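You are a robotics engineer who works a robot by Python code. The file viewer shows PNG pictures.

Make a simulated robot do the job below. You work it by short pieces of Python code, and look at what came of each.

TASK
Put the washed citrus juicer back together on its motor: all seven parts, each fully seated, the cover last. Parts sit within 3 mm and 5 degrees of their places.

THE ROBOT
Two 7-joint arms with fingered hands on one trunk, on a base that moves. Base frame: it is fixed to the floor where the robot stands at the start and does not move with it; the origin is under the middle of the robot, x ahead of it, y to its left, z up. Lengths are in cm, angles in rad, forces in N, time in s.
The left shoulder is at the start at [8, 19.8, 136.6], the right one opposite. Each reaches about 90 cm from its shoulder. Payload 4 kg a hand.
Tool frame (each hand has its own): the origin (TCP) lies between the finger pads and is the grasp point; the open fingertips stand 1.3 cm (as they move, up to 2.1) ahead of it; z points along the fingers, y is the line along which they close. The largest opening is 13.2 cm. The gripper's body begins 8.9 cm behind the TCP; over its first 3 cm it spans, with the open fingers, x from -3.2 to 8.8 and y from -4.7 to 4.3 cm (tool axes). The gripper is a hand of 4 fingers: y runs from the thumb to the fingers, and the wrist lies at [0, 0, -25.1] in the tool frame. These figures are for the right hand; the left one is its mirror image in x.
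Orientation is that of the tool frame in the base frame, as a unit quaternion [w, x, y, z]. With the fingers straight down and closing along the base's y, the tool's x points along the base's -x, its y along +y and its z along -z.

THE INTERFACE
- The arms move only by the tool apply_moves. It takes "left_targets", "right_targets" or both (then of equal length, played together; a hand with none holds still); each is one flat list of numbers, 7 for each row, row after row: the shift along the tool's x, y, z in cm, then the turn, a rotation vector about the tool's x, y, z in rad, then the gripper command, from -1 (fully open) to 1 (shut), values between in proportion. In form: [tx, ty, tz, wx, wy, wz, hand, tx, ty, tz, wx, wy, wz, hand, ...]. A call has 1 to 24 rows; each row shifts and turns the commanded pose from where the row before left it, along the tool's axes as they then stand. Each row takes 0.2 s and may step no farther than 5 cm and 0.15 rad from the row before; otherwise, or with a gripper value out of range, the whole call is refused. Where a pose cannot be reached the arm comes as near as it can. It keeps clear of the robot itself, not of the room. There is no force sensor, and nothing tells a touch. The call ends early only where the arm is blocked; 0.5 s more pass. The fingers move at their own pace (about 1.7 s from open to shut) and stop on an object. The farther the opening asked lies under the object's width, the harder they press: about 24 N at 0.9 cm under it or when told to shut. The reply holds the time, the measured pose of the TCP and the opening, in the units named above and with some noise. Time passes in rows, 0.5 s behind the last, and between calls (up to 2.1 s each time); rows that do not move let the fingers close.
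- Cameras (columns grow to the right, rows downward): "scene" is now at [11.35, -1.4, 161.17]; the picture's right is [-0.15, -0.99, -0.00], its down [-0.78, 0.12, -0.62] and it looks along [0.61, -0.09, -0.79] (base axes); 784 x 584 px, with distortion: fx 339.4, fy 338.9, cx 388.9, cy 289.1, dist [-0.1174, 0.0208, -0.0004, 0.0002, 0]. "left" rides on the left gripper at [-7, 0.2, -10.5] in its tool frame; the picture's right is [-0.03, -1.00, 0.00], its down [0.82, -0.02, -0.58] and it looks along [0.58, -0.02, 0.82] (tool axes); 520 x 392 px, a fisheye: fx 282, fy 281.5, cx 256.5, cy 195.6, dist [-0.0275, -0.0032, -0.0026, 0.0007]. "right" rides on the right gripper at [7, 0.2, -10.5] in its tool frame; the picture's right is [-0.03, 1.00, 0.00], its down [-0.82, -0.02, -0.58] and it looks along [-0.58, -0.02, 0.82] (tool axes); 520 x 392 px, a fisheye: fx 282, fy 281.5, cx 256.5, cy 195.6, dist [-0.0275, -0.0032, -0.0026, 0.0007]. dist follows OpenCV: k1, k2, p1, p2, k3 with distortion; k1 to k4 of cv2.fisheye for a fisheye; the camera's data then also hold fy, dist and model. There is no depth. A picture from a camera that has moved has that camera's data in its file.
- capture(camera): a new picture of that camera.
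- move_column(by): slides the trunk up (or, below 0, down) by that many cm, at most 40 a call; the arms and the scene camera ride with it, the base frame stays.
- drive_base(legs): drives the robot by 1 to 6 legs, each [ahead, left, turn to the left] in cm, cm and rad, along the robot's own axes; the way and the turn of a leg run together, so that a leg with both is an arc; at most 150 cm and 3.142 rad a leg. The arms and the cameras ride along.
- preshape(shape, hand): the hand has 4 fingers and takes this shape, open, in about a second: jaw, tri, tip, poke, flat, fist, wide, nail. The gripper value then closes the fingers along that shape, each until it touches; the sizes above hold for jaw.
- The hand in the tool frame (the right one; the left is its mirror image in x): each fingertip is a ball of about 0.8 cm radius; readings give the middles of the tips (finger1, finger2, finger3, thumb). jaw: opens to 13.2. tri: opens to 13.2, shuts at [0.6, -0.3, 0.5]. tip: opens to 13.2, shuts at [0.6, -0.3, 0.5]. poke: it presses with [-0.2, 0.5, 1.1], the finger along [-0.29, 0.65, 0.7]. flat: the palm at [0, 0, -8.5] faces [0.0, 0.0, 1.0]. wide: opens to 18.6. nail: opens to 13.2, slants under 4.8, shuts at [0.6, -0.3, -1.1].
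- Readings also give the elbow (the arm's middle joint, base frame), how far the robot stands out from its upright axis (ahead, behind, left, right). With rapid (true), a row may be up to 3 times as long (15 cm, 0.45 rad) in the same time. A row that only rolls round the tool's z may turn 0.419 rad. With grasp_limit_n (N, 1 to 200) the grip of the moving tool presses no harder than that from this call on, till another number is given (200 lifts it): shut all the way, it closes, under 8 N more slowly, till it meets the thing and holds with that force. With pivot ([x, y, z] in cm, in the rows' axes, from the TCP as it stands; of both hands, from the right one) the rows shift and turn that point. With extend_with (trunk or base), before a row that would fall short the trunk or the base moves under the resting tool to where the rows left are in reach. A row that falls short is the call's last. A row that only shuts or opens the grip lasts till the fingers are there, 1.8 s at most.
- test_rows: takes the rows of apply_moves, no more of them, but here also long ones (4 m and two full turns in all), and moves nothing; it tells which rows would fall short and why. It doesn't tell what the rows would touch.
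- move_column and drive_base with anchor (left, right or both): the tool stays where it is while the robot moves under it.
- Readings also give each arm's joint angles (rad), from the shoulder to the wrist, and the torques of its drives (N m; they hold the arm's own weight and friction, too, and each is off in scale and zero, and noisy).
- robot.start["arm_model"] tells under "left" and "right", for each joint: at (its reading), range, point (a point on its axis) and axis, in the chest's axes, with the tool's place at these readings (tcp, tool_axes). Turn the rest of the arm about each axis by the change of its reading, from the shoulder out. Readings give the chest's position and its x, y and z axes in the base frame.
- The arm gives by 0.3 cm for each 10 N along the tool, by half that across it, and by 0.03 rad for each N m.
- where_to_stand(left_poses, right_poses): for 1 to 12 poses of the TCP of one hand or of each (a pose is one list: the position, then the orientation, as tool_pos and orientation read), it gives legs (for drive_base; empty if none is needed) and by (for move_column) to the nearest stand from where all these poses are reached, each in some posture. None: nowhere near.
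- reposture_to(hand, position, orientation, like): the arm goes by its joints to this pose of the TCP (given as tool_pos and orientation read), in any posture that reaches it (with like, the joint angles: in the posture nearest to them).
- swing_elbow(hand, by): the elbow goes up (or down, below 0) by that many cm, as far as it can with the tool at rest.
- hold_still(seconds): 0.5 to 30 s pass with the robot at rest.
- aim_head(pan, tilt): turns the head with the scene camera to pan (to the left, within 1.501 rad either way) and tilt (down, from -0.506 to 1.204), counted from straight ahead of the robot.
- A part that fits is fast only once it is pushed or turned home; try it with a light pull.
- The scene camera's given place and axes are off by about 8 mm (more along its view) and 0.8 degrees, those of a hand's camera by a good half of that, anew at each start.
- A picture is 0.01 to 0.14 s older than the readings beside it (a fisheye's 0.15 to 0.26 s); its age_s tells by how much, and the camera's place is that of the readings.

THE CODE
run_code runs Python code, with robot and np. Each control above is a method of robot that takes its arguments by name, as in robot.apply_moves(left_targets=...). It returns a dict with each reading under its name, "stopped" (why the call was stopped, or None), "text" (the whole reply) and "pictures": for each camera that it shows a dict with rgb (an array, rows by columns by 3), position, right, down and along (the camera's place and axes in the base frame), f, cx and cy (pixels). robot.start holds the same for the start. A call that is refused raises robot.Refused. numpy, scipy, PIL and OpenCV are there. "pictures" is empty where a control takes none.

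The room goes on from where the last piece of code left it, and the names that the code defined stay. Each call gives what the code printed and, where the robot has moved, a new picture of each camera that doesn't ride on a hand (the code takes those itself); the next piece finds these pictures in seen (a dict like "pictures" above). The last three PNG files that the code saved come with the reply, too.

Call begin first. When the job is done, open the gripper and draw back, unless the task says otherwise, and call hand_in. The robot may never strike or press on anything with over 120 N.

Request:
begin()

```text
The code runs in /workdir/runs/start0.
t: 0.0
left_tool_pos: [49.14, -1.32, 98.63]
left_orientation: [0.0, 0.0, 1.0, 0.001]
left_gripper_width: 13.19
left_shape: jaw
left_fingertips: [[-1.78, 7.41, 0.49], [1.83, 7.45, 0.48], [1.74, -7.44, 0.52], [-1.71, -7.42, 0.45]]
left_joint angles: [-0.473, 0.106, 0.827, 1.126, 1.855, 2.85, -2.384]
left_joint torques: [-0.24, 14.29, 13.97, 6.45, 0.24, -0.03, 0.12]
left_elbow: [23.66, 12.01, 112.82]
right_tool_pos: [36.16, -38.85, 98.53]
right_orientation: [0.0, 0.0, 1.0, 0.001]
right_gripper_width: 13.18
right_shape: jaw
right_fingertips: [[1.78, 7.38, 0.48], [-1.77, 7.48, 0.48], [-1.72, -7.38, 0.56], [1.85, -7.34, 0.51]]
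right_joint angles: [0.597, -0.634, 1.436, 1.215, 1.984, 2.712, -0.183]
right_joint torques: [-0.14, 7.46, 10.61, 5.3, -0.08, 0.03, 0.19]
right_elbow: [11.61, -22.32, 114.3]
trunk travel left (down, up): [-77.5, 6.5]
robot x, y, heading: [-0.18, 0.07, 0.001]
stands out: [58.7, 27.5, 28.8, 47.1]
chest position: [0.23, -0.12, 136.56]
chest axes: [[1.0, 0.0, -0.0018], [0.0, 1.0, 0.0009], [0.0018, -0.0009, 1.0]]
head pan, tilt: [-0.154, 0.906]
at 0 s; pictures: scene
```

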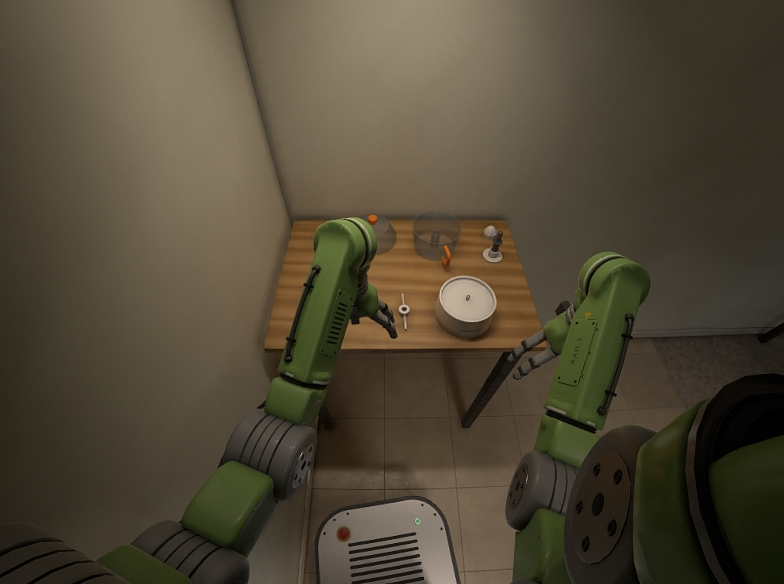

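```python
from PIL import Image
import os
print(robot.start.keys())
print({k:(v if k!='rgb' else v.shape) for k,v in robot.start['pictures']['scene'].items()})
print(robot.start['arm_model'])
r=robot.capture(camera='left'); Image.fromarray(r['pictures']['left']['rgb']).resize((1040,784),Image.LANCZOS).save('l.png')
print({k:(v if k!='rgb' else v.shape) for k,v in r['pictures']['left'].items()})
r=robot.capture(camera='right'); Image.fromarray(r['pictures']['right']['rgb']).resize((1040,784),Image.LANCZOS).save('r.png')
Image.fromarray(robot.start['pictures']['scene']['rgb']).crop((250,180,570,380)).resize((1280,800),Image.LANCZOS).save('s.png')
print(r['text'])
```

```text
dict_keys(['stopped', 'text', 't', 'left_tool_pos', 'left_orientation', 'left_gripper_width', 'left_shape', 'left_fingertips', 'left_joint angles', 'left_joint torques', 'left_elbow', 'right_tool_pos', 'right_orientation', 'right_gripper_width', 'right_shape', 'right_fingertips', 'right_joint angles', 'right_joint torques', 'right_elbow', 'trunk travel left (down, up)', 'robot x, y, heading', 'stands out', 'chest position', 'chest axes', 'head pan, tilt', 'pictures', 'arm_model'])
{'position': array([ 11.35,  -1.4 , 161.17]), 'right': array([-1.534e-01, -9.882e-01, -7.000e-04]), 'down': array([-0.7787,  0.1213, -0.6156]), 'along': array([ 0.6084, -0.0939, -0.7881]), 'f': 339.4, 'cx': 388.9, 'cy': 289.1, 'fy': 338.9, 'dist': array([-0.1174,  0.0208, -0.0004,  0.0002,  0.    ]), 'model': 'radial', 'age_s': 0.019, 'rgb': (584, 784, 3)}
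{'left': {'at': [-0.47298, 0.10681, 0.82694, 1.12504, 1.85563, 2.85047, -2.3836], 'range': [[-1.8675, 1.8675], [-1.15192, 2.16421], [-0.45379, 1.65806], [0.03491, 2.56563], [-2.86234, 2.86234], [-2.86234, 2.86234], [-3.00197, 3.00197]], 'point': [[7.74, 19.89, 10.01], [7.76, 19.88, 0.01], [9.38, 19.05, -16.69], [23.32, 11.92, -23.75], [32.5, 7.22, -22.33], [48.8, -1.12, -12.57], [48.82, -1.12, -19.57]], 'axis': [[-0.0018, 0.0009, 1.0], [-0.4555, -0.8903, 0.0], [-0.4555, -0.8903, 0.0], [-0.4555, -0.8903, 0.0], [-0.7855, 0.4019, -0.4706], [-0.6302, 0.5957, 0.4979], [-0.0027, 0.001, 1.0]], 'slides': [False, False, False, False, False, False, False], 'tcp': [48.86, -1.14, -37.7], 'tool_axes': [[-1.0, -0.0001, -0.0027], [-0.0001, 1.0, -0.001], [0.0027, -0.001, -1.0]]}, 'right': {'at': [0.5969, -0.63286, 1.43641, 1.21475, 1.98357, 2.71154, -0.18396], 'range': [[-1.8675, 1.8675], [-1.15192, 2.16421], [-0.45379, 1.65806], [0.03491, 2.56563], [-2.86234, 2.86234], [-2.86234, 2.86234], [-3.00197, 3.00197]], 'point': [[7.74, -19.62, 10.05], [7.76, -19.62, 0.05], [-0.43, -14.06, -13.52], [11.65, -22.26, -22.55], [20.22, -28.09, -21.55], [35.67, -38.59, -12.54], [35.7, -38.6, -19.54]], 'axis': [[0.0018, -0.0009, -1.0], [-0.562, -0.8271, -0.0002], [-0.562, -0.8271, -0.0002], [-0.562, -0.8271, -0.0002], [0.7449, -0.5063, 0.4345], [0.853, -0.1595, -0.497], [0.0035, -0.0009, -1.0]], 'slides': [False, False, False, False, False, False, False], 'tcp': [35.76, -38.61, -37.67], 'tool_axes': [[-1.0, 0.0007, -0.0035], [0.0007, 1.0, -0.0009], [0.0035, -0.0009, -1.0]]}}
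{'position': array([ 56.27,  -1.25, 109.17]), 'right': array([ 2.660e-02, -9.997e-01, -4.000e-04]), 'down': array([-0.8148, -0.022 ,  0.5792]), 'along': array([-0.579 , -0.015 , -0.8151]), 'f': 282.0, 'cx': 256.5, 'cy': 195.6, 'fy': 281.5, 'dist': array([-0.0275, -0.0032, -0.0026,  0.0007]), 'model': 'fisheye', 'age_s': 0.167, 'rgb': (392, 520, 3)}
taken
at 0 s; pictures: l.png, r.png, s.png
```

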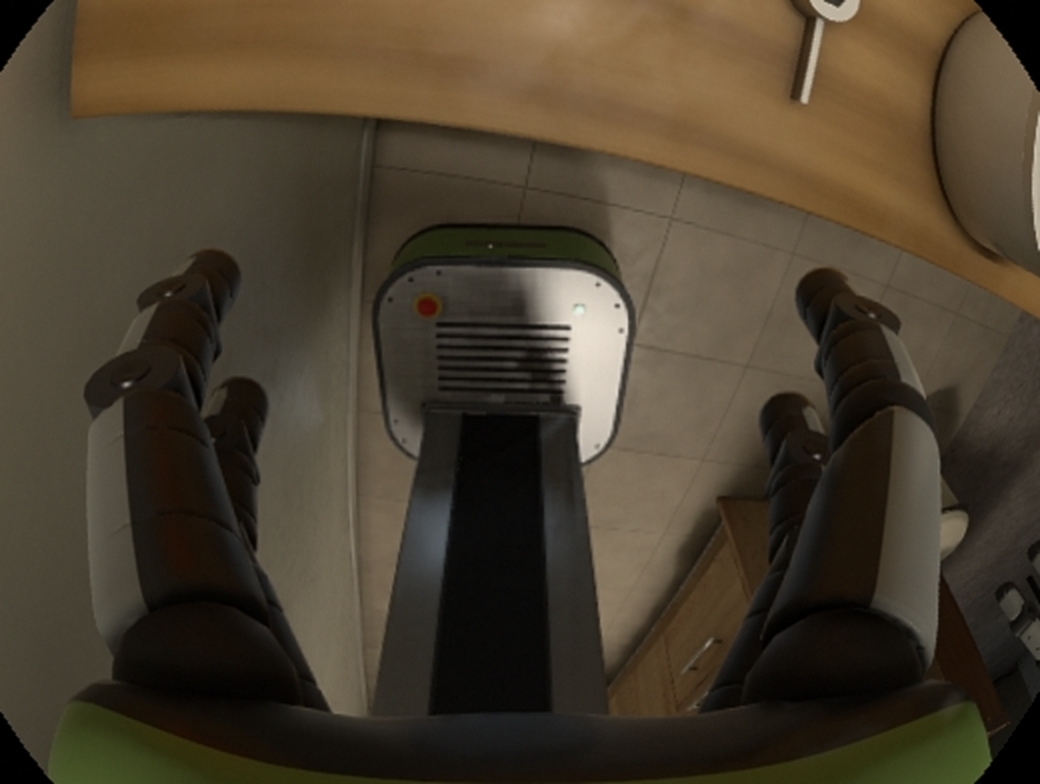

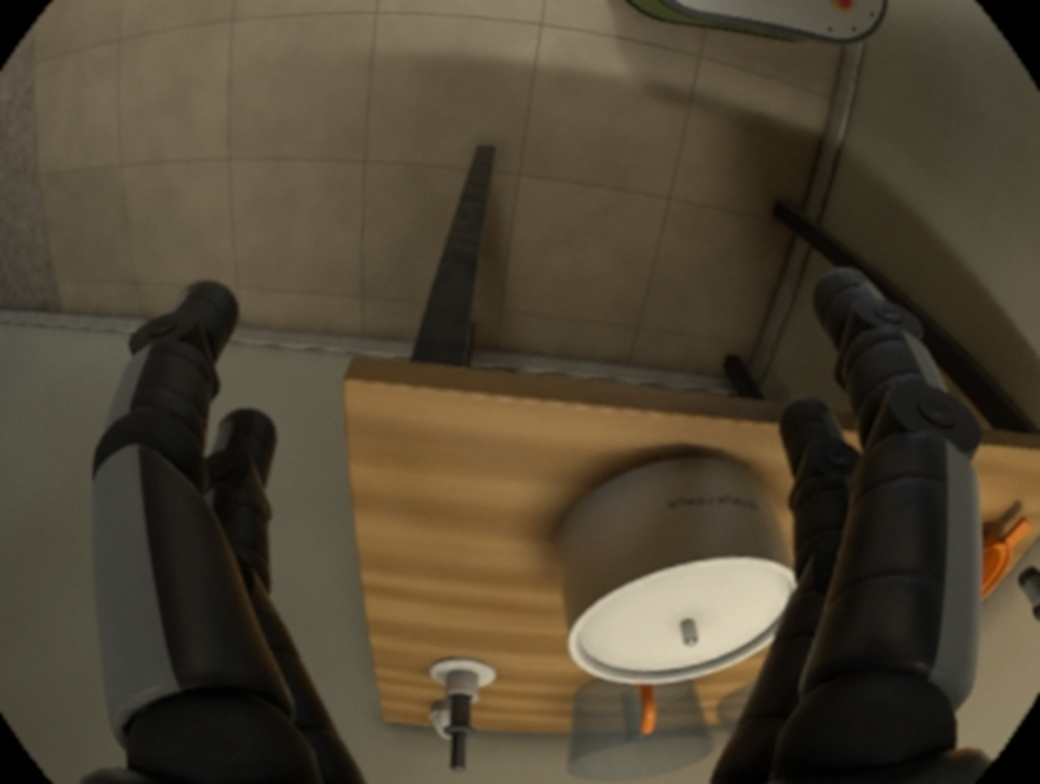

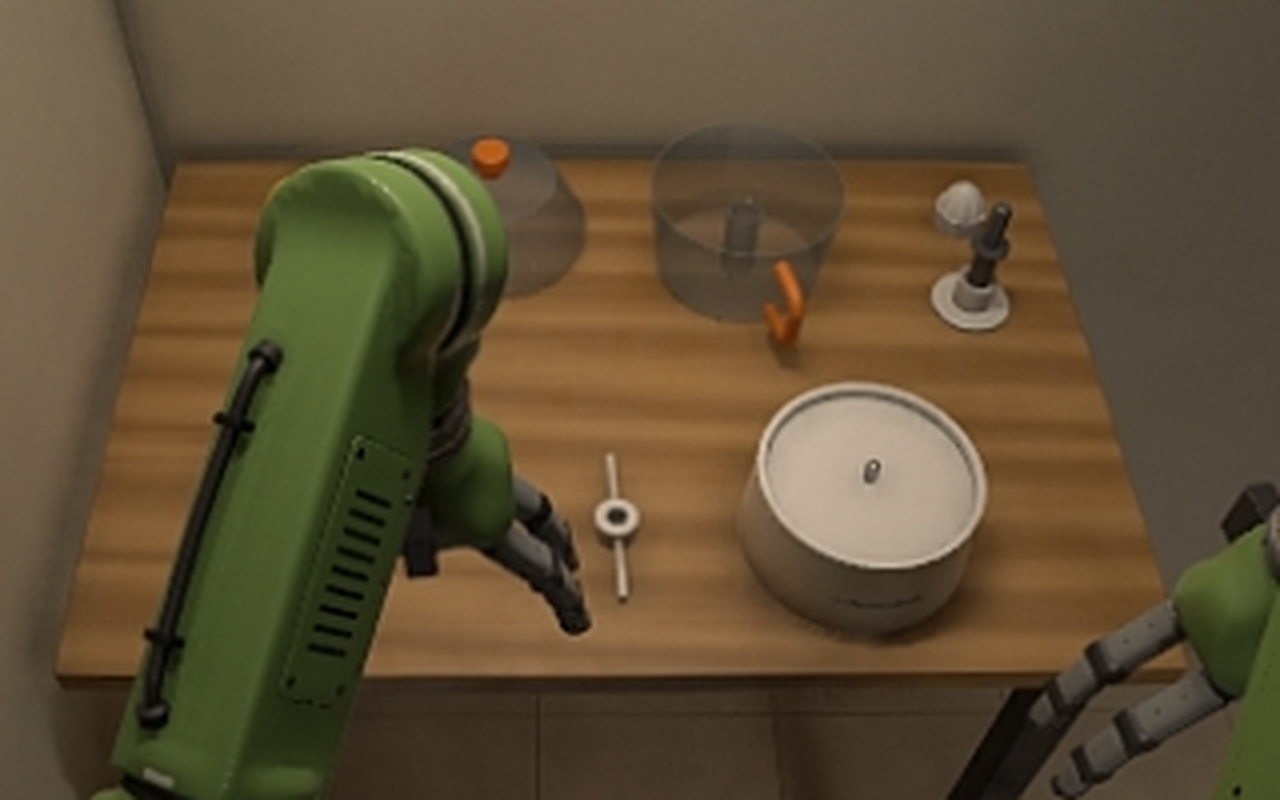

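```python
import cv2, numpy as np, pickle
from scipy.spatial.transform import Rotation as Rot
from scipy.optimize import least_squares
np.set_printoptions(precision=2,suppress=True,linewidth=160)
def Kd(p): return np.array([[p['f'],0,p['cx']],[0,p['fy'],p['cy']],[0,0,1.]]),np.array(p['dist'],float)
def camR(p):
    M=np.array([p['right'],p['down'],p['along']],float).T
    u,s,vt=np.linalg.svd(M); return u@vt
def rays(p,uv):
    uv=np.array(uv,float).reshape(-1,1,2);K,d=Kd(p)
    if p['model']=='fisheye': n=cv2.fisheye.undistortPoints(uv,K,d.reshape(4,1))
    else: n=cv2.undistortPointsIter(uv,K,d,None,None,(cv2.TERM_CRITERIA_COUNT|cv2.TERM_CRITERIA_EPS,50,1e-9))
    n=n.reshape(-1,2); v=np.c_[n,np.ones(len(n))]@camR(p).T
    return v/np.linalg.norm(v,axis=1)[:,None]
def proj(p,X):
    X=np.array(X,float).reshape(-1,3); c=(X-p['position'])@camR(p);K,d=Kd(p)
    if p['model']=='fisheye':
        r=np.hypot(c[:,0],c[:,1])+1e-12; th=np.arctan2(r,c[:,2]); t=th*(1+d[0]*th**2+d[1]*th**4+d[2]*th**6+d[3]*th**8)
        return np.c_[K[0,0]*t*c[:,0]/r+K[0,2],K[1,1]*t*c[:,1]/r+K[1,2]]
    return cv2.projectPoints(c.reshape(-1,1,3),np.zeros(3),np.zeros(3),K,d)[0].reshape(-1,2)
def onz(p,uv,z):
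    v=rays(p,uv); o=np.array(p['position']); return o+v*((z-o[2])/v[:,2])[:,None]
def tri(obs):
    A=np.zeros((3,3));b=np.zeros(3)
    for p,uv in obs:
        v=rays(p,uv)[0];M=np.eye(3)-np.outer(v,v);A+=M;b+=M@p['position']
    X=np.linalg.solve(A,b)
    return X,[float(np.round(np.linalg.norm(proj(p,X)[0]-np.array(uv)),1)) for p,uv in obs]
def q2R(q): return Rot.from_quat([q[1],q[2],q[3],q[0]]).as_matrix()
def R2q(R):
    q=Rot.from_matrix(R).as_quat(); return [float(q[3]),float(q[0]),float(q[1]),float(q[2])]
S0=robot.start['pictures']['scene']
L0=robot.capture(camera='left')['pictures']['left']; R0=robot.capture(camera='right')['pictures']['right']
print('table front left',tri([(S0,(264,349)),(L0,(36,58))]))
print('table back right',tri([(S0,(507,221)),(R0,(191,360))]))
print('motor shaft top',tri([(S0,(468.3,296)),(R0,(345,320))]))
print('spindle top',tri([(S0,(500.5,232)),(R0,(229,383))]))
print('paddle end',tri([(S0,(405.7,329.5)),(L0,(400,50))]))
for z in (74,76,78): print(z,onz(S0,[(264,349),(293,220),(507,221),(545,350)],z))
print(onz(S0,[(312,480),(305,560),(560,337),(700,336)],0))
```

```text
table front left (array([56.45, 24.15, 83.16]), [2.1, 3.8])
table back right (array([ 93.48, -55.66,  85.09]), [0.9, 1.2])
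motor shaft top (array([ 58.53, -28.92,  93.42]), [0.5, 1.1])
spindle top (array([ 78.25, -44.59,  95.07]), [0.4, 0.6])
paddle end (array([ 55.44, -12.81,  86.85]), [1.6, 4.4])
74 [[ 62.31  27.61  74.  ]
 [118.69  20.28  74.  ]
 [105.25 -63.15  74.  ]
 [ 49.17 -53.51  74.  ]]
76 [[ 61.14  26.94  76.  ]
 [116.22  19.79  76.  ]
 [103.09 -61.73  76.  ]
 [ 48.31 -52.31  76.  ]]
78 [[ 59.97  26.28  78.  ]
 [113.76  19.29  78.  ]
 [100.94 -60.31  78.  ]
 [ 47.44 -51.12  78.  ]]
[[  37.33   28.3     0.  ]
 [   7.67   32.53    0.  ]
 [  87.42 -109.83    0.  ]
 [  71.85 -198.79    0.  ]]
at 0 s; pictures: none, as the robot has not moved
```

```python
ST={'r':robot.start}
CMD={h:[np.array(robot.start[h+'_tool_pos'],float),q2R(robot.start[h+'_orientation'])] for h in('left','right')}
G={'left':-1.,'right':-1.}
def upd(r):
    if 'left_tool_pos' in r: ST['r']=r
    return r
def meas(h,r=None):
    r=r or ST['r']; return np.array(r[h+'_tool_pos'],float),q2R(r[h+'_orientation'])
def sync(h=None):
    for k in ([h] if h else ('left','right')): CMD[k]=list(meas(k))
def mkrows(h,p,R=None,g=None,step=3.0,rstep=0.12,start=None,nmin=1):
    p0,R0_=start or CMD[h]; p=np.array(p,float); R=R0_ if R is None else R
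    g=G[h] if g is None else g
    rv=Rot.from_matrix(R0_.T@R).as_rotvec()
    n=int(max(nmin,np.ceil(np.linalg.norm(p-p0)/step),np.ceil(np.linalg.norm(rv)/rstep)))
    rows=[];Rc=R0_.copy()
    for i in range(n):
        rows.append(list(Rc.T@((p-p0)/n))+list(rv/n)+[g]); Rc=Rc@Rot.from_rotvec(rv/n).as_matrix()
    return rows
def play(h,rows,**kw):
    for i in range(0,len(rows),24):
        ch=rows[i:i+24]
        r=upd(robot.apply_moves(**{h+'_targets':[float(x) for row in ch for x in row]},**kw))
        G[h]=ch[-1][6]
        p,R=CMD[h]
        for row in ch: p=p+R@np.array(row[:3]); R=R@Rot.from_rotvec(row[3:6]).as_matrix()
        CMD[h]=[p,R]
        if r['stopped']:
            print('STOPPED',r['stopped']); sync(h); break
    return r
def rep(h):
    p,R=meas(h); r=ST['r']
    print(h,'t',r['t'],'pos',p,'err',p-CMD[h][0],'roterr',np.round(Rot.from_matrix(R@CMD[h][1].T).as_rotvec(),3).tolist(),'w',r[h+'_gripper_width'],'q',r[h+'_joint angles'])
def mv(h,p,R=None,g=None,step=3.0,rstep=0.12,quiet=False,nmin=1,**kw):
    r=play(h,mkrows(h,p,R,g,step,rstep,nmin=nmin),**kw)
    if not quiet: rep(h)
    return r
def mvd(h,d,**kw): return mv(h,CMD[h][0]+np.array(d,float),**kw)
def tst(h,p,R=None,start=None):
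    p0,R0_=start or CMD[h]; R=R0_ if R is None else R
    row=list(R0_.T@(np.array(p,float)-p0))+list(Rot.from_matrix(R0_.T@R).as_rotvec())+[G[h]]
    r=robot.test_rows(**{h+'_targets':[float(x) for x in row]}); return r['text']
RD=np.diag([-1.,1,-1])
def Rz(a): return Rot.from_rotvec([0,0,a]).as_matrix()
def Ry(a): return Rot.from_rotvec([0,a,0]).as_matrix()
def Rx(a): return Rot.from_rotvec([a,0,0]).as_matrix()
def save(p,name,box=None,s=2):
    im=Image.fromarray(p['rgb'] if isinstance(p,dict) else p)
    if box: im=im.crop(box)
    im.resize((int(im.width*s),int(im.height*s)),Image.BICUBIC).save(name)
def cap(c):
    r=robot.capture(camera=c); return r['pictures'][c]
print(tst('left',[28,10,106]))
print(tst('right',[36,-39,106]))
mv('right',[36,-39,106]); mv('left',[49,-1.3,106]); r=mv('left',[28,10,106]); print(r['text'])
```

```text
left hand would fall short: row 1 (row 1: joint 3, 6 at its end (1 is at the shoulder); short by 10.4 cm and 0.0 rad; the last pose is in reach with the trunk moved by 5.0 cm; with extend_with the robot looks for a place from which the rows are in reach)
left fingertips at the last pose, as now bent (base frame): [[29.8, 17.5, 105.6], [26.2, 17.5, 105.6], [26.2, 2.7, 105.6], [29.8, 2.7, 105.6]]
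right hand would fall short: row 1 (row 1: joint 3, 6 at its end (1 is at the shoulder); short by 3.1 cm and 0.0 rad; the last pose is in reach with the trunk moved by 5.0 cm; with extend_with the robot looks for a place from which the rows are in reach)
right fingertips at the last pose, as now bent (base frame): [[34.0, -31.4, 105.7], [37.6, -31.4, 105.7], [37.6, -46.2, 105.7], [34.0, -46.2, 105.7]]
right t 1.6 pos [ 36.07 -38.81 103.26] err [ 0.07  0.19 -2.74] roterr [-0.0, -0.008, -0.0] w 13.18 q [0.602, -0.707, 1.676, 1.093, 1.874, 2.838, -0.3]
left t 2.7 pos [ 48.99  -1.59 105.75] err [-0.01 -0.29 -0.25] roterr [0.0, 0.0, 0.0] w 13.19 q [-0.478, 0.012, 1.351, 0.702, 1.827, 2.88, -2.407]
left t 4.5 pos [ 43.63   1.7  105.93] err [15.63 -8.3  -0.07] roterr [-0.002, -0.004, -0.0] w 13.19 q [-0.471, -0.365, 1.656, 0.778, 1.829, 2.875, -2.41]
t: 4.5
left_tool_pos: [43.63, 1.7, 105.93]
left_orientation: [0.002, 0.0, 1.0, 0.0]
left_gripper_width: 13.19
left_shape: jaw
left_fingertips: [[-1.78, 7.41, 0.49], [1.83, 7.45, 0.48], [1.74, -7.44, 0.52], [-1.71, -7.42, 0.45]]
left_joint angles: [-0.471, -0.365, 1.656, 0.778, 1.829, 2.875, -2.41]
left_joint torques: [-0.4, 10.86, 14.87, 5.22, 0.32, -0.03, 0.05]
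left_elbow: [17.87, 14.57, 119.55]
left hand out of reach, approached as far as the arm can: row 3 (row 3: joint 3, 6 at its end (1 is at the shoulder); short by 3.0 cm and 0.0 rad)
right_tool_pos: [36.12, -38.81, 103.25]
right_orientation: [0.003, 0.0, 1.0, 0.001]
right_gripper_width: 13.18
right_shape: jaw
right_fingertips: [[1.78, 7.38, 0.48], [-1.77, 7.48, 0.48], [-1.72, -7.38, 0.56], [1.85, -7.34, 0.51]]
right_joint angles: [0.6, -0.705, 1.676, 1.089, 1.874, 2.838, -0.3]
right_joint torques: [0.47, 6.76, 11.38, 5.44, -0.08, 0.03, 0.09]
right_elbow: [12.08, -22.53, 117.12]
left joints allow a turn about the tool's z of: [0.524, -5.411]
trunk travel left (down, up): [-77.5, 6.5]
robot x, y, heading: [-0.18, 0.07, 0.001]
stands out: [53.1, 27.5, 29.8, 47.1]
chest position: [0.24, -0.11, 136.56]
chest axes: [[1.0, 0.0, -0.0019], [0.0, 1.0, 0.0009], [0.0019, -0.0009, 1.0]]
head pan, tilt: [-0.154, 0.906]
at 5 s; pictures: scene
```

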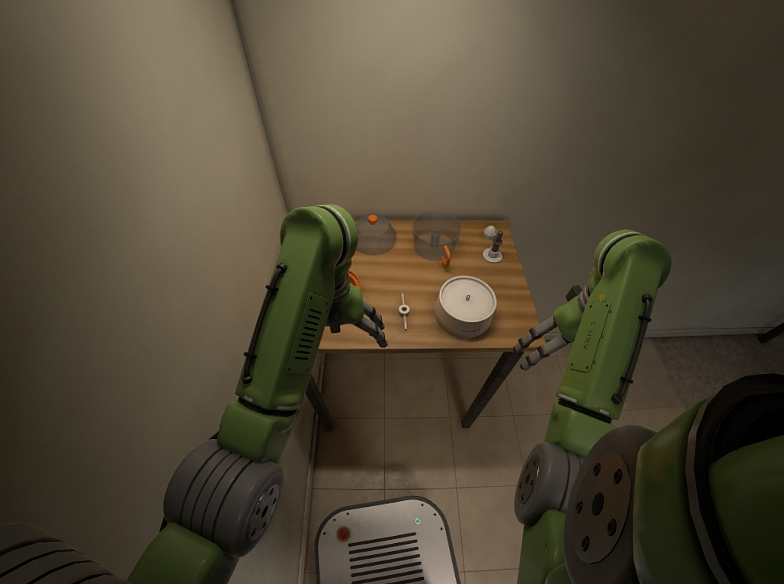

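```python
AM=robot.start['arm_model']
def fk(h,q,full=False):
    m=AM[h]; T=np.eye(4); pts=[]
    for i in range(7):
        a=np.array(m['axis'][i]);a=a/np.linalg.norm(a);p=np.array(m['point'][i])
        pts.append(T[:3,:3]@p+T[:3,3])
        Ri=Rot.from_rotvec(a*(q[i]-m['at'][i])).as_matrix();Ti=np.eye(4);Ti[:3,:3]=Ri;Ti[:3,3]=p-Ri@p
        T=T@Ti
    P=T[:3,:3]@np.array(m['tcp'])+T[:3,3]; R=T[:3,:3]@np.array(m['tool_axes']).T
    return (P,R,pts) if full else (P,R)
def chest(r=None):
    r=r or ST['r']; return np.array(r['chest position']),np.array(r['chest axes']).T
def ik(h,p,R,q0=None,ch=None,tries=1):
    c,C=ch or chest(); pc=C.T@(np.array(p)-c); Rc=C.T@R
    rng=np.array(AM[h]['range']); q0=np.array(ST['r'][h+'_joint angles'] if q0 is None else q0)
    best=None
    for t in range(tries):
        qs=q0 if t==0 else rng[:,0]+np.random.rand(7)*(rng[:,1]-rng[:,0])
        def f(q):
            P,RR=fk(h,q); return np.r_[P-pc,30*Rot.from_matrix(Rc.T@RR).as_rotvec(),0.01*(q-qs)]
        s=least_squares(f,np.clip(qs,rng[:,0]+.011,rng[:,1]-.011),bounds=(rng[:,0]+.01,rng[:,1]-.01),max_nfev=60)
        e=np.linalg.norm(s.fun[:6])
        if best is None or e<best[1]-0.02: best=(s.x,e)
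    return best
for h in ('left','right'):
    P,R=fk(h,ST['r'][h+'_joint angles']); c,C=chest(); print(C@P+c,meas(h)[0])
    print(robot.test_rows(**{h+'_targets':[0,0,0,0,0,0,-1]})['text'])
    for q in ([0,0,0,0,0,0,0],):
        P,R,pts=fk(h,q,True); print(P,R,np.array(pts))
```

```text
[ 43.49   1.79 105.99] [ 43.63   1.7  105.93]
every row is in reach
left fingertips at the last pose, as now bent (base frame): [[45.5, 9.0, 105.4], [41.9, 9.0, 105.4], [41.9, -5.8, 105.4], [45.5, -5.8, 105.4]]
[  7.91  19.81 -89.23] [[-0.  1.  0.]
 [ 1.  0. -0.]
 [-0.  0. -1.]] [[  7.74  19.89  10.01]
 [  7.76  19.88   0.01]
 [  7.79  19.86 -16.79]
 [ 11.42  19.85 -33.58]
 [  7.84  19.84 -43.35]
 [  7.88  19.82 -64.1 ]
 [  7.88  19.81 -71.1 ]]
[ 35.94 -38.68 103.3 ] [ 36.12 -38.81 103.25]
every row is in reach
right fingertips at the last pose, as now bent (base frame): [[34.1, -31.4, 102.8], [37.7, -31.4, 102.8], [37.7, -46.2, 102.8], [34.1, -46.2, 102.8]]
[  7.93 -19.72 -89.17] [[-0.  1.  0.]
 [ 1.  0. -0.]
 [-0.  0. -1.]] [[  7.74 -19.62  10.05]
 [  7.75 -19.62   0.05]
 [  7.8  -19.64 -16.75]
 [ 11.43 -19.65 -33.53]
 [  7.84 -19.67 -43.3 ]
 [  7.88 -19.69 -64.04]
 [  7.89 -19.7  -71.04]]
at 5 s; pictures: scene
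```

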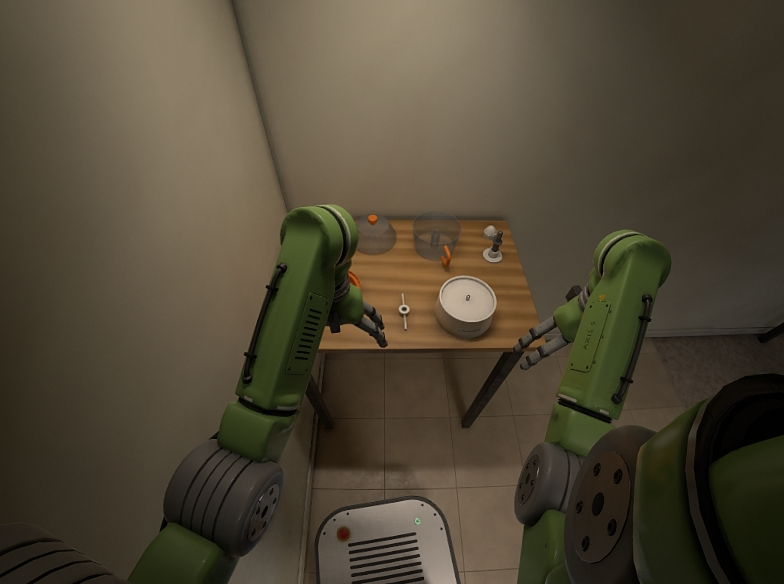

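```python
sync()
def play(h,rows,**kw):
    for i in range(0,len(rows),24):
        ch=rows[i:i+24]
        r=upd(robot.apply_moves(**{h+'_targets':[float(x) for row in ch for x in row]},**kw))
        G[h]=ch[-1][6]
        p,R=CMD[h]
        for row in ch: p=p+R@np.array(row[:3]); R=R@Rot.from_rotvec(row[3:6]).as_matrix()
        CMD[h]=[p,R]
        if r['stopped'] or 'out of reach' in r['text'] or 'short' in r['text'] or 'blocked' in r['text']:
            print('!!STOPPED',r['stopped'],[l for l in r['text'].split('\n') if 'reach' in l or 'short' in l or 'block' in l]); sync(h); ST['bad']=True; return r
    ST['bad']=False
    return r
ch=(np.array([0,0,143.]),np.eye(3))
import time;t0=time.time()
for tilt in (0,0.5):
  print('tilt',tilt)
  for z in range(130,80,-6):
    s=''
    for rr in range(25,80,5):
        q,e=ik('right',[8+rr,-19.7,z],Ry(-tilt)@RD,q0=[0,-0.3,1.2,1.0,1.9,2.7,-0.8],ch=ch)
        s+=' %4.1f'%e
    print(z,s)
print(list(range(25,80,5)),time.time()-t0)
```

```text
tilt 0
130  14.9 14.8 14.5  9.8  5.5  3.0  0.6  0.0  1.3  5.1  8.8
124  10.7 10.8 10.3  7.6  2.9  0.0  0.0  0.0  0.6  4.5  8.3
118   6.5  6.6  6.1  4.0  0.4  0.0  0.0  0.0  0.4  4.3  8.1
112   2.1  2.4  1.6  0.0  0.0  0.0  0.0  0.0  0.6  4.5  8.3
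106   0.0  0.0  0.0  0.0  0.0  0.0  0.0  0.0  1.3  5.1  8.9
100   0.0  0.0  0.0  0.0  0.0  0.0  0.0  0.0  2.3  6.1 10.0
94   0.0  0.0  0.0  0.0  0.0  0.0  0.0  0.1  3.8  7.6 11.4
88   0.0  0.0  0.0  0.0  0.0  0.0  0.0  2.1  5.7  9.4 13.2
82   0.0  0.0  0.0  0.0  0.0  0.0  1.0  4.5  8.0 11.7 15.4
tilt 0.5
130   4.4  4.0  3.8  2.6  0.5  0.0  0.0  0.0  0.0  0.0  0.0
124   0.9  0.0  0.0  0.0  0.0  0.0  0.0  0.0  0.0  0.0  0.0
118   0.0  0.0  0.0  0.0  0.0  0.0  0.0  0.0  0.0  0.0  0.0
112   0.0  0.0  0.0  0.0  0.0  0.0  0.0  0.0  0.0  0.0  0.0
106   0.0  0.0  0.0  0.0  0.0  0.0  0.0  0.0  0.0  0.0  0.2
100   0.0  0.0  0.0  0.0  0.0  0.0  0.0  0.0  0.0  0.0  1.7
94   0.0  0.0  0.0  0.0  0.0  0.0  0.0  0.0  0.0  0.2  3.8
88   0.0  0.0  0.0  0.0  0.0  0.0  0.0  0.0  0.1  2.5  6.3
82   0.1  0.0  0.0  0.0  0.0  0.0  0.0  0.6  2.0  5.3  9.2
[25, 30, 35, 40, 45, 50, 55, 60, 65, 70, 75] 36.78167200088501
at 5 s; pictures: none, as the robot has not moved
```

```python
print(onz(L0,[(305,345),(340,290),(360,262)],0))
r=upd(robot.move_column(by=6)); sync()
r=upd(robot.aim_head(pan=-1.3,tilt=1.0)); print(r['text'])
```

```text
[[-192.02  -53.27    0.  ]
 [ -99.76  -63.      0.  ]
 [ -70.35  -69.05    0.  ]]
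t: 7.5
left_tool_pos: [43.69, 1.63, 111.81]
left_orientation: [0.003, 0.0, 1.0, 0.001]
left_gripper_width: 13.19
left_shape: jaw
left_fingertips: [[-1.78, 7.41, 0.49], [1.83, 7.45, 0.48], [1.74, -7.44, 0.52], [-1.71, -7.42, 0.45]]
left_joint angles: [-0.473, -0.367, 1.672, 0.763, 1.836, 2.868, -2.402]
left_joint torques: [-0.28, 10.03, 14.6, 6.64, 0.26, -0.05, 0.1]
left_elbow: [17.88, 14.58, 125.55]
right_tool_pos: [36.05, -38.87, 109.2]
right_orientation: [0.003, 0.001, 1.0, 0.002]
right_gripper_width: 13.18
right_shape: jaw
right_fingertips: [[1.78, 7.38, 0.48], [-1.77, 7.48, 0.48], [-1.72, -7.38, 0.56], [1.85, -7.34, 0.51]]
right_joint angles: [0.602, -0.703, 1.681, 1.087, 1.855, 2.859, -0.321]
right_joint torques: [0.02, 6.94, 11.26, 5.41, -0.07, -0.01, 0.14]
right_elbow: [12.25, -22.52, 122.78]
trunk travel left (down, up): [-83.5, 0.5]
robot x, y, heading: [-0.18, 0.07, 0.001]
stands out: [53.0, 27.5, 29.8, 47.2]
chest position: [0.13, -0.07, 142.33]
chest axes: [[1.0, 0.0, -0.0014], [0.0, 1.0, 0.0008], [0.0014, -0.0008, 1.0]]
head pan, tilt: [-1.3, 1.0]
at 8 s; pictures: scene
```

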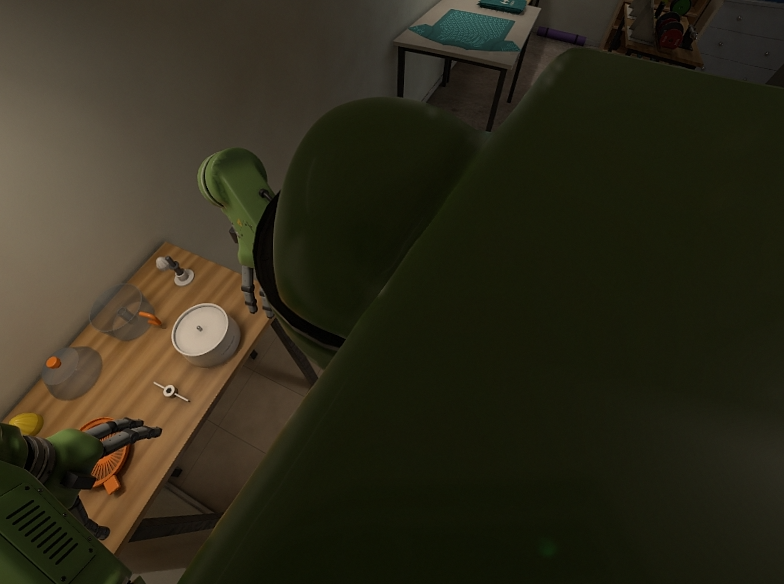

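```python
S1=seen['scene']
r=upd(robot.aim_head(pan=0.0,tilt=0.95))
r=upd(robot.drive_base(legs=[[0,-16,0],[0,0,-0.15]])); sync(); print(r['text'])
```

```text
t: 11.8
left_tool_pos: [43.53, -20.8, 111.87]
left_orientation: [0.003, 0.075, 0.997, 0.0]
left_gripper_width: 13.19
left_shape: jaw
left_fingertips: [[-1.78, 7.41, 0.49], [1.83, 7.45, 0.48], [1.74, -7.44, 0.52], [-1.71, -7.42, 0.45]]
left_joint angles: [-0.473, -0.368, 1.672, 0.764, 1.836, 2.868, -2.402]
left_joint torques: [-0.59, 10.83, 14.36, 6.25, 0.18, 0.06, 0.14]
left_elbow: [19.85, -4.39, 125.91]
right_tool_pos: [29.81, -59.53, 109.24]
right_orientation: [0.003, 0.076, 0.997, -0.003]
right_gripper_width: 13.18
right_shape: jaw
right_fingertips: [[1.78, 7.38, 0.48], [-1.77, 7.48, 0.48], [-1.72, -7.38, 0.56], [1.85, -7.34, 0.51]]
right_joint angles: [0.597, -0.705, 1.679, 1.093, 1.852, 2.857, -0.318]
right_joint torques: [0.57, 7.67, 10.68, 5.1, -0.01, -0.1, 0.12]
right_elbow: [8.97, -40.21, 123.1]
trunk travel left (down, up): [-83.2, 0.8]
robot x, y, heading: [0.17, -15.9, -0.152]
stands out: [53.1, 27.5, 30.0, 46.9]
chest position: [0.26, -15.85, 142.33]
chest axes: [[0.9885, -0.1509, -0.0015], [0.1509, 0.9885, -0.001], [0.0016, 0.0007, 1.0]]
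head pan, tilt: [0.0, 0.948]
at 12 s; pictures: scene
```

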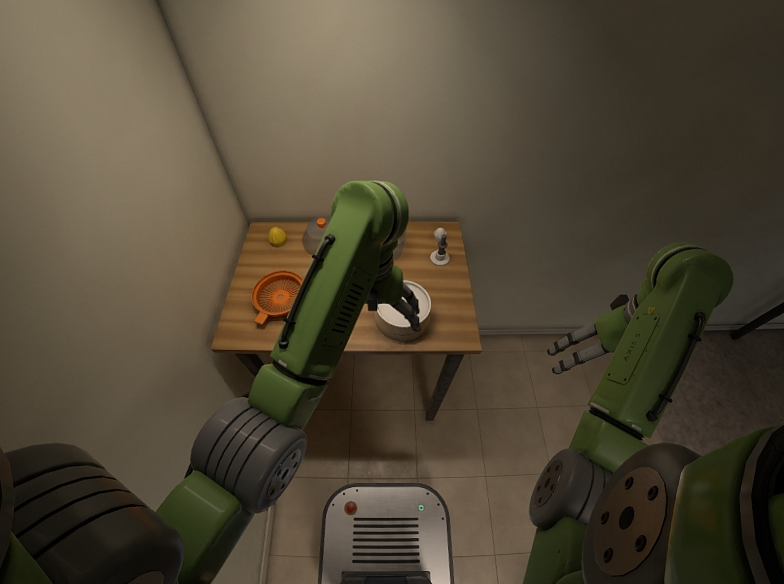

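```python
S2=seen['scene']
YAW=-0.152
RR0=Rz(YAW)@RD
RL0=Rz(YAW+np.pi)@RD
Rl1=Rz(YAW+1.6)@RD
print(tst('left',[54,2,111],Rl1))
mv('left',[54,2,111],Rl1,rstep=0.14)
mv('left',[54,2,108],RL0,rstep=0.3)
print(tst('right',[52,-30,106],RR0))
mv('right',[45,-45,108],RR0); mv('right',[52,-30,106],RR0)
robot.hold_still(seconds=0.5)
L1=cap('left');R1=cap('right');save(L1,'l.png');save(R1,'r.png')
```

```text
left hand would fall short: row 1 (row 1: joint 3, 6 at its end (1 is at the shoulder); short by 23.6 cm and 1.501 rad; another posture of the arm reaches the last pose; with extend_with the robot looks for a place from which the rows are in reach)
left fingertips at the last pose, as now bent (base frame): [[46.8, 4.6, 110.5], [46.4, 1.0, 110.5], [61.1, -0.8, 110.5], [61.5, 2.7, 110.5]]
!!STOPPED None ['left hand out of reach, approached as far as the arm can: row 2 (row 2: joint 3, 6 at its end (1 is at the shoulder); short by 2.0 cm and 0.14 rad)']
left t 13.3 pos [ 44.47 -19.06 111.64] err [0. 0. 0.] roterr [0.0, 0.0, 0.0] w 13.19 q [-0.421, -0.374, 1.648, 0.803, 1.822, 2.876, -2.332]
Traceback (most recent call last):
  File "code8", line 9, in <module>
    mv('left',[54,2,108],RL0,rstep=0.3)
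    ~~^^^^^^^^^^^^^^^^^^^^^^^^^^^^^^^^^
  File "code3", line 36, in mv
    r=play(h,mkrows(h,p,R,g,step,rstep,nmin=nmin),**kw)
  File "code5", line 6, in play
    r=upd(robot.apply_moves(**{h+'_targets':[float(x) for row in ch for x in row]},**kw))
          ~~~~~~~~~~~~~~~~~^^^^^^^^^^^^^^^^^^^^^^^^^^^^^^^^^^^^^^^^^^^^^^^^^^^^^^^^^^^^^
Refused: row 1 steps farther than a row can; nothing moved
at 13 s; pictures: scene
```

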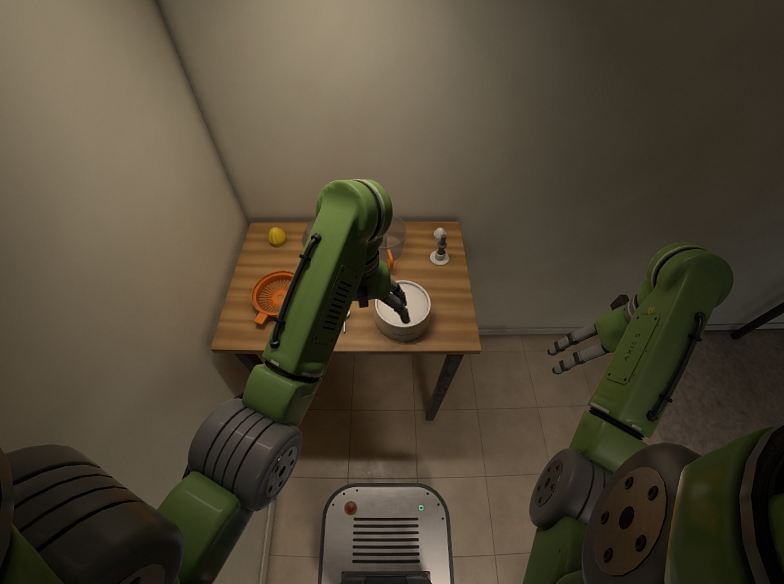

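```python
class Bad(Exception): pass
def mv(h,p,R=None,g=None,step=3.0,rstep=0.12,quiet=False,nmin=1,test=True,**kw):
    rows=mkrows(h,p,R,g,step,rstep,nmin=nmin)
    if test:
        t=tst(h,p,R)
        if 'every row is in reach' not in t: raise Bad(t)
    r=play(h,rows,**kw)
    if not quiet: rep(h)
    if ST['bad']: raise Bad('stopped')
    return r
mv('left',[46,-19,106],Rz(YAW)@RD)
mv('left',[54,2,106],Rz(YAW+0.4)@RD)
mv('left',[54,2,106],Rz(YAW+1.6)@RD,rstep=0.14)
mv('left',[54,2,106],RL0,rstep=0.14)
mv('right',[36,-57,105],RR0); mv('right',[52,-30,105],RR0)
robot.hold_still(seconds=0.5)
L1=cap('left');R1=cap('right');save(L1,'l.png');save(R1,'r.png')
```

```text
left t 14.3 pos [ 45.88 -18.77 105.98] err [-0.12  0.23 -0.02] roterr [0.001, 0.012, 0.004] w 13.19 q [-0.389, -0.304, 1.424, 0.86, 2.058, 2.63, -2.265]
left t 17.0 pos [ 54.08   2.17 105.64] err [ 0.08  0.17 -0.36] roterr [-0.007, 0.009, -0.001] w 13.19 q [0.15, -0.199, 1.377, 0.777, 2.112, 2.569, -2.36]
left t 19.3 pos [ 53.94   1.89 105.85] err [-0.06 -0.11 -0.15] roterr [-0.007, 0.007, 0.002] w 13.19 q [0.148, -0.166, 1.241, 0.913, 2.046, 2.649, -1.216]
left t 22.7 pos [ 53.94   2.12 105.64] err [-0.06  0.12 -0.36] roterr [-0.007, 0.009, -0.004] w 13.19 q [0.15, -0.169, 1.241, 0.915, 2.053, 2.641, 0.323]
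right t 24.2 pos [ 35.88 -57.23 104.91] err [-0.12 -0.23 -0.09] roterr [0.006, -0.002, -0.0] w 13.18 q [0.442, -0.471, 1.381, 1.091, 2.032, 2.662, 0.017]
right t 27.6 pos [ 52.05 -30.17 105.08] err [ 0.05 -0.17  0.08] roterr [0.006, -0.002, -0.0] w 13.18 q [-0.288, 0.07, 1.019, 0.873, 2.11, 2.566, 0.826]
at 28 s; pictures: scene, l.png, r.png
```

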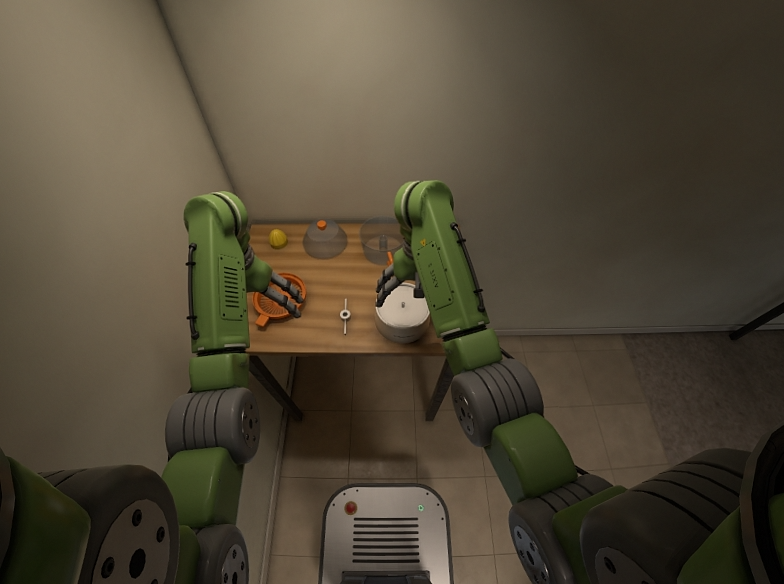

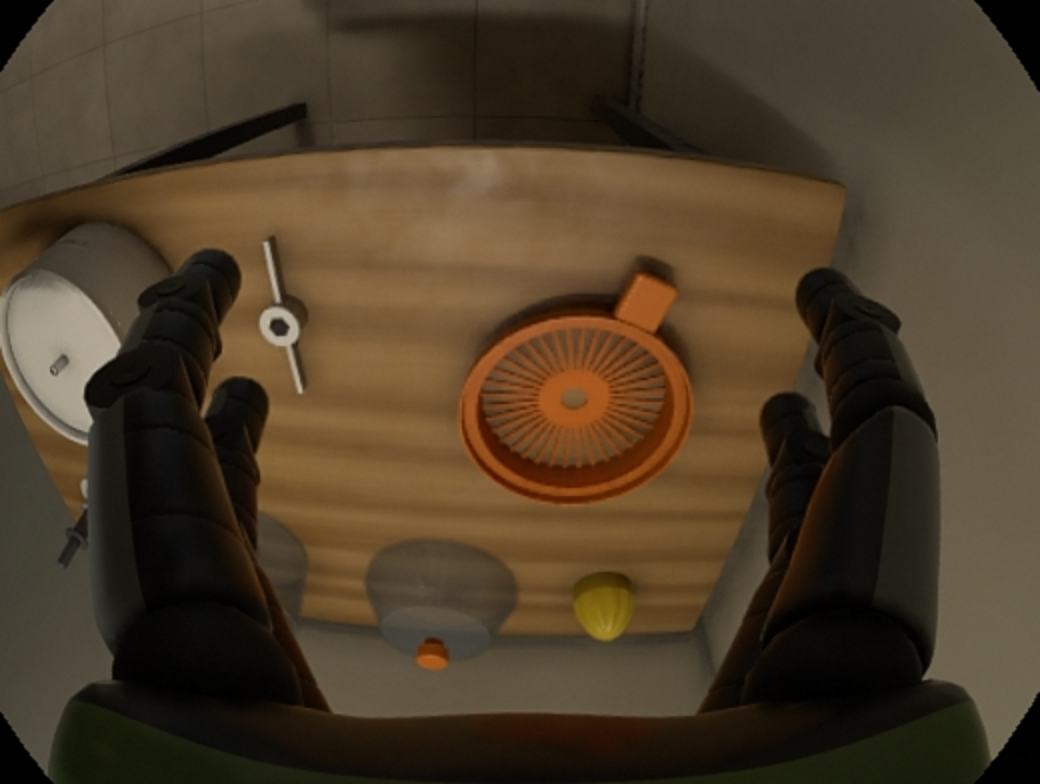

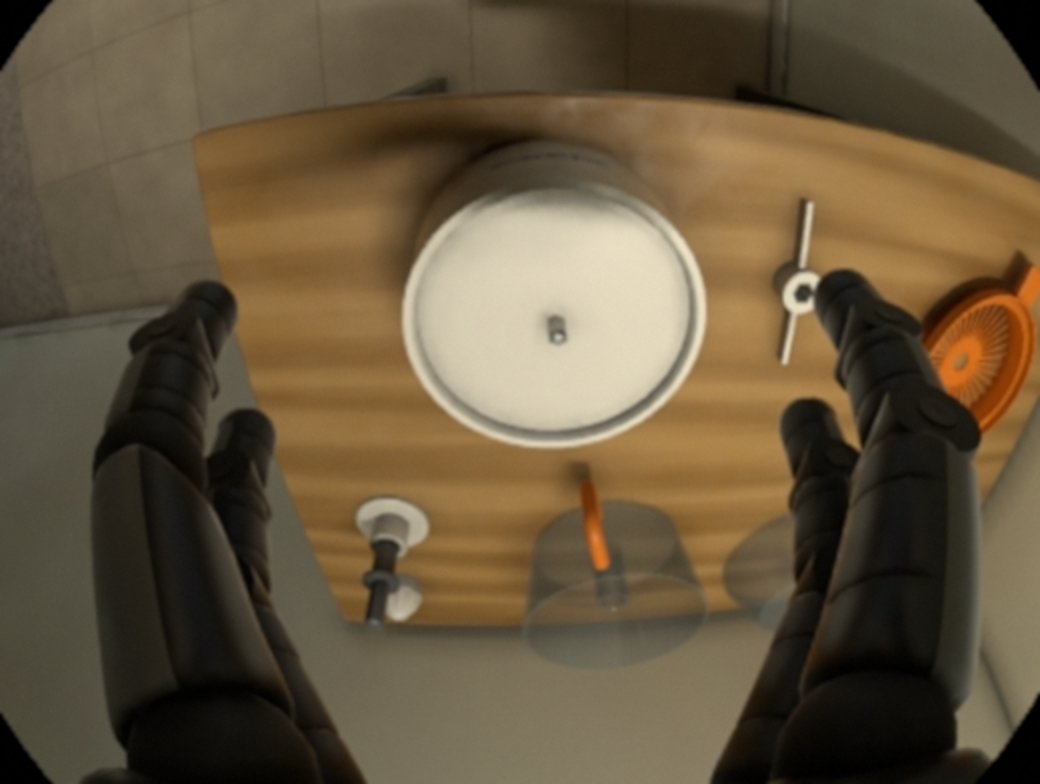

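```python
S3=seen['scene']
def torob(X):
    x,y,a=ST['r']['robot x, y, heading']; return (np.array(X)-[x,y,0])@Rz(a)
print('legs',torob(onz(S3,[(430,421),(300,418)],0)))
print('base corner',tri([(S3,(350.5,508)),(L0,(214,153))]), )
for z in (20,25,30): print(torob(onz(S3,[(322,520),(452,520),(387,484)],z)))
print('shaft',tri([(S3,(403,304)),(R1,(279,168)),(L1,(27.5,185))]))
print('paddle hub',tri([(S3,(345,314)),(R1,(402,146.5)),(L1,(139.5,163))]))
print('strainer hole',tri([(R1,(480.5,180.5)),(L1,(287,199))]))
print('knob',tri([(S3,(321.5,223.5)),(L1,(216,329)),(S0,(372.5,218))]))
print('tbl FR',tri([(S2,(481,351)),(R1,(96.5,68))]))
print('tbl FL',tri([(S2,(212,350)),(L1,(423,94))]))
print('tbl BL',tri([(S2,(250,222)),(L1,(348,316))]))
print('tbl BR',tri([(S2,(461,221.5)),(R1,(173,311))]))
print('yellow',tri([(S3,(278,238)),(L1,(302,301))]))
print('spindle top',tri([(S2,(443.5,236)),(R1,(186,311)),(L1,(32,281))]))
save(S3,'s.png',(230,200,480,360),5)
```

```text
legs [[ 52.49 -19.81   0.  ]
 [ 53.45  43.3    0.  ]]
base corner (array([16.98,  2.91, 32.57]), [22.5, 25.6])
[[  9.94  25.06  20.  ]
 [ 10.04 -23.64  20.  ]
 [ 22.97   0.74  20.  ]]
[[  9.98  24.21  25.  ]
 [ 10.08 -22.84  25.  ]
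 [ 22.57   0.72  25.  ]]
[[ 10.02  23.37  30.  ]
 [ 10.11 -22.04  30.  ]
 [ 22.17   0.69  30.  ]]
shaft (array([ 58.1 , -28.74,  93.34]), [1.2, 3.8, 2.5])
paddle hub (array([ 60.91, -13.3 ,  87.45]), [1.6, 2.5, 3.2])
strainer hole (array([69.54,  4.16, 85.96]), [1.5, 1.8])
knob (array([90.4 , -8.91, 94.06]), [2.0, 5.8, 1.3])
tbl FR (array([ 44.87, -47.22,  85.96]), [0.9, 2.1])
tbl FL (array([56.8 , 24.81, 82.7 ]), [1.5, 2.9])
tbl BL (array([103.93,  16.9 ,  85.61]), [2.1, 3.0])
tbl BR (array([ 92.88, -55.32,  85.65]), [0.3, 0.6])
yellow (array([93.55,  6.32, 86.9 ]), [2.6, 4.3])
spindle top (array([ 77.44, -44.31,  95.06]), [2.4, 3.9, 4.1])
at 28 s; pictures: s.png
```

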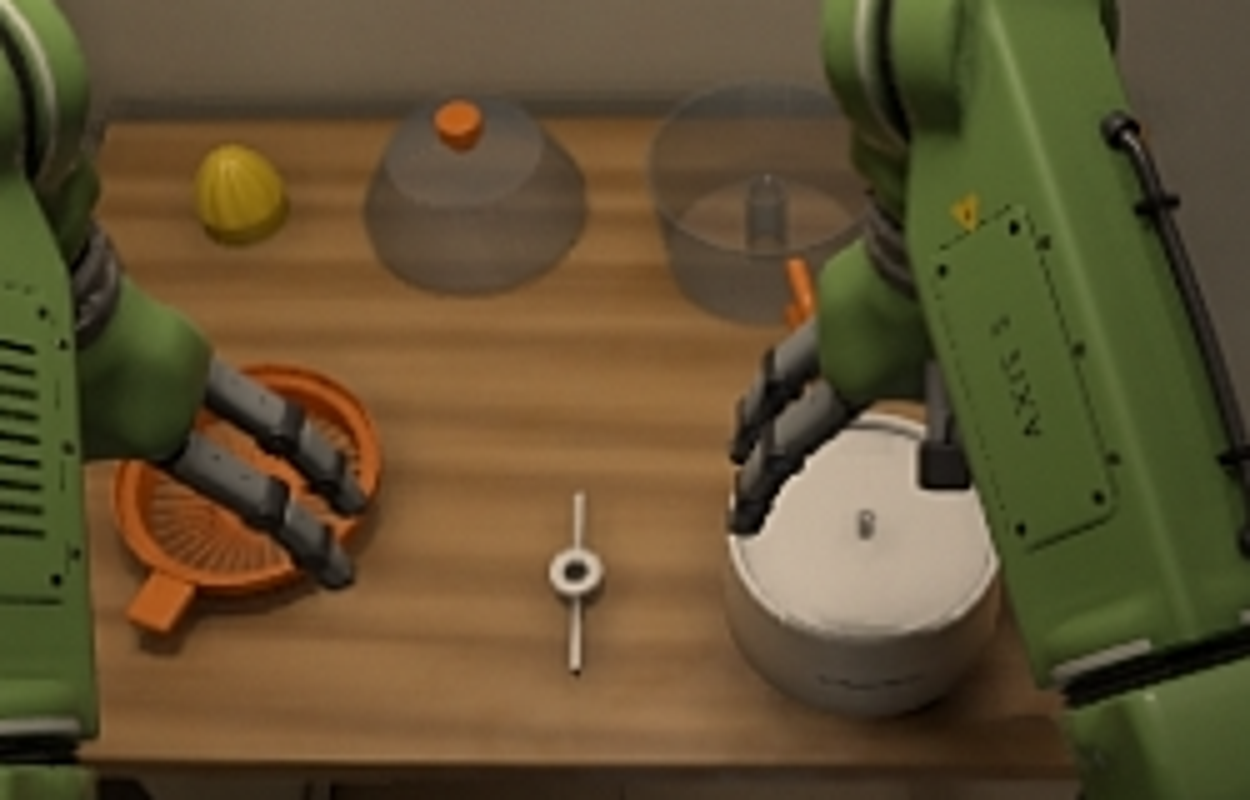

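```python
V={}
def view(h,name=None,n=4,wait=0.5):
    if wait: upd(robot.hold_still(seconds=wait))
    ps=[cap(h) for i in range(n)]
    p=dict(ps[0]); p['rgb']=np.clip(np.mean([q['rgb'].astype(float) for q in ps],0)+.5,0,255).astype(np.uint8)
    p['position']=np.mean([q['position'] for q in ps],0)
    Rm=Rot.from_matrix([camR(q) for q in ps]).mean().as_matrix()
    p['right'],p['down'],p['along']=Rm.T
    p['sd']=np.std([q['position'] for q in ps],0); p['h']=h
    if h!='scene':
        p['tool']=meas(h); p['cmd']=[x.copy() for x in CMD[h]]; p['q']=ST['r'][h+'_joint angles']; p['tips']=ST['r'][h+'_fingertips']
    p['base']=ST['r']['robot x, y, heading']
    if name: V[name]=p
    return p
def sheet(ps,name,cols=3,s=1.0):
    ims=[cv2.resize(p['rgb'] if isinstance(p,dict) else p,None,fx=s,fy=s,interpolation=cv2.INTER_CUBIC) for p in ps]
    while len(ims)%cols: ims.append(np.zeros_like(ims[0]))
    Image.fromarray(np.vstack([np.hstack(ims[i:i+cols]) for i in range(0,len(ims),cols)])).save(name)
p=view('right','r0'); print(p['sd'],p['position'],p['tool'][0])
poses=[([58,-29,101],0,0),([58,-22,103],0.9,0),([55,-24,106],1.6,0),([58,-36,104],-0.8,0),([58,-36,104],-1.5,0),([50,-36,103],0,0.35),([50,-22,100],0,0.4),([56,-22,110],0,0.1)]
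for i,(P,yw,tl) in enumerate(poses):
    try:
        mv('right',P,Rz(YAW+yw)@Ry(-tl)@RD,rstep=0.14)
        view('right','r%d'%(i+1))
    except Bad as e: print(i,e)
sheet([V[k] for k in V if k[0]=='r'],'sh.png')
```

```text
[0. 0. 0.] [ 45.21 -29.   115.82] [ 52.01 -30.17 105.29]
right t 29.7 pos [ 58.15 -29.17 101.17] err [ 0.15 -0.17  0.17] roterr [0.004, 0.004, -0.002] w 13.18 q [-0.29, 0.41, 0.648, 0.771, 2.297, 2.313, 1.016]
right t 32.1 pos [ 58.2  -22.34 103.11] err [ 0.2  -0.34  0.11] roterr [-0.001, 0.002, -0.001] w 13.18 q [-0.415, 0.461, 0.726, 0.623, 2.316, 2.278, 0.26]
right t 34.0 pos [ 55.05 -24.15 106.29] err [ 0.05 -0.15  0.29] roterr [0.009, 0.002, 0.002] w 13.18 q [-0.394, 0.248, 1.072, 0.557, 2.241, 2.396, -0.543]
right t 38.9 pos [ 58.05 -36.1  104.26] err [ 0.05 -0.1   0.26] roterr [0.002, 0.004, -0.002] w 13.18 q [-0.161, 0.429, 0.583, 0.93, 2.133, 2.532, 1.524]
right t 41.0 pos [ 58.08 -36.18 104.14] err [ 0.08 -0.18  0.14] roterr [0.0, 0.003, 0.001] w 13.18 q [-0.161, 0.478, 0.454, 1.038, 2.08, 2.595, 2.173]
right t 44.2 pos [ 50.02 -36.24 103.  ] err [ 0.02 -0.24  0.  ] roterr [0.002, -0.005, 0.002] w 13.18 q [-0.199, -0.208, 0.744, 1.571, 2.304, 2.189, 0.977]
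right t 46.8 pos [ 49.93 -22.14 100.04] err [-0.07 -0.14  0.04] roterr [0.004, -0.002, -0.0] w 13.18 q [-0.579, -0.101, 0.602, 1.529, 2.225, 2.073, 1.389]
right t 48.6 pos [ 55.96 -22.37 110.08] err [-0.04 -0.37  0.08] roterr [-0.002, 0.004, -0.002] w 13.18 q [-0.447, 0.321, 0.845, 0.923, 1.977, 2.662, 0.883]
at 49 s; pictures: scene, sh.png
```

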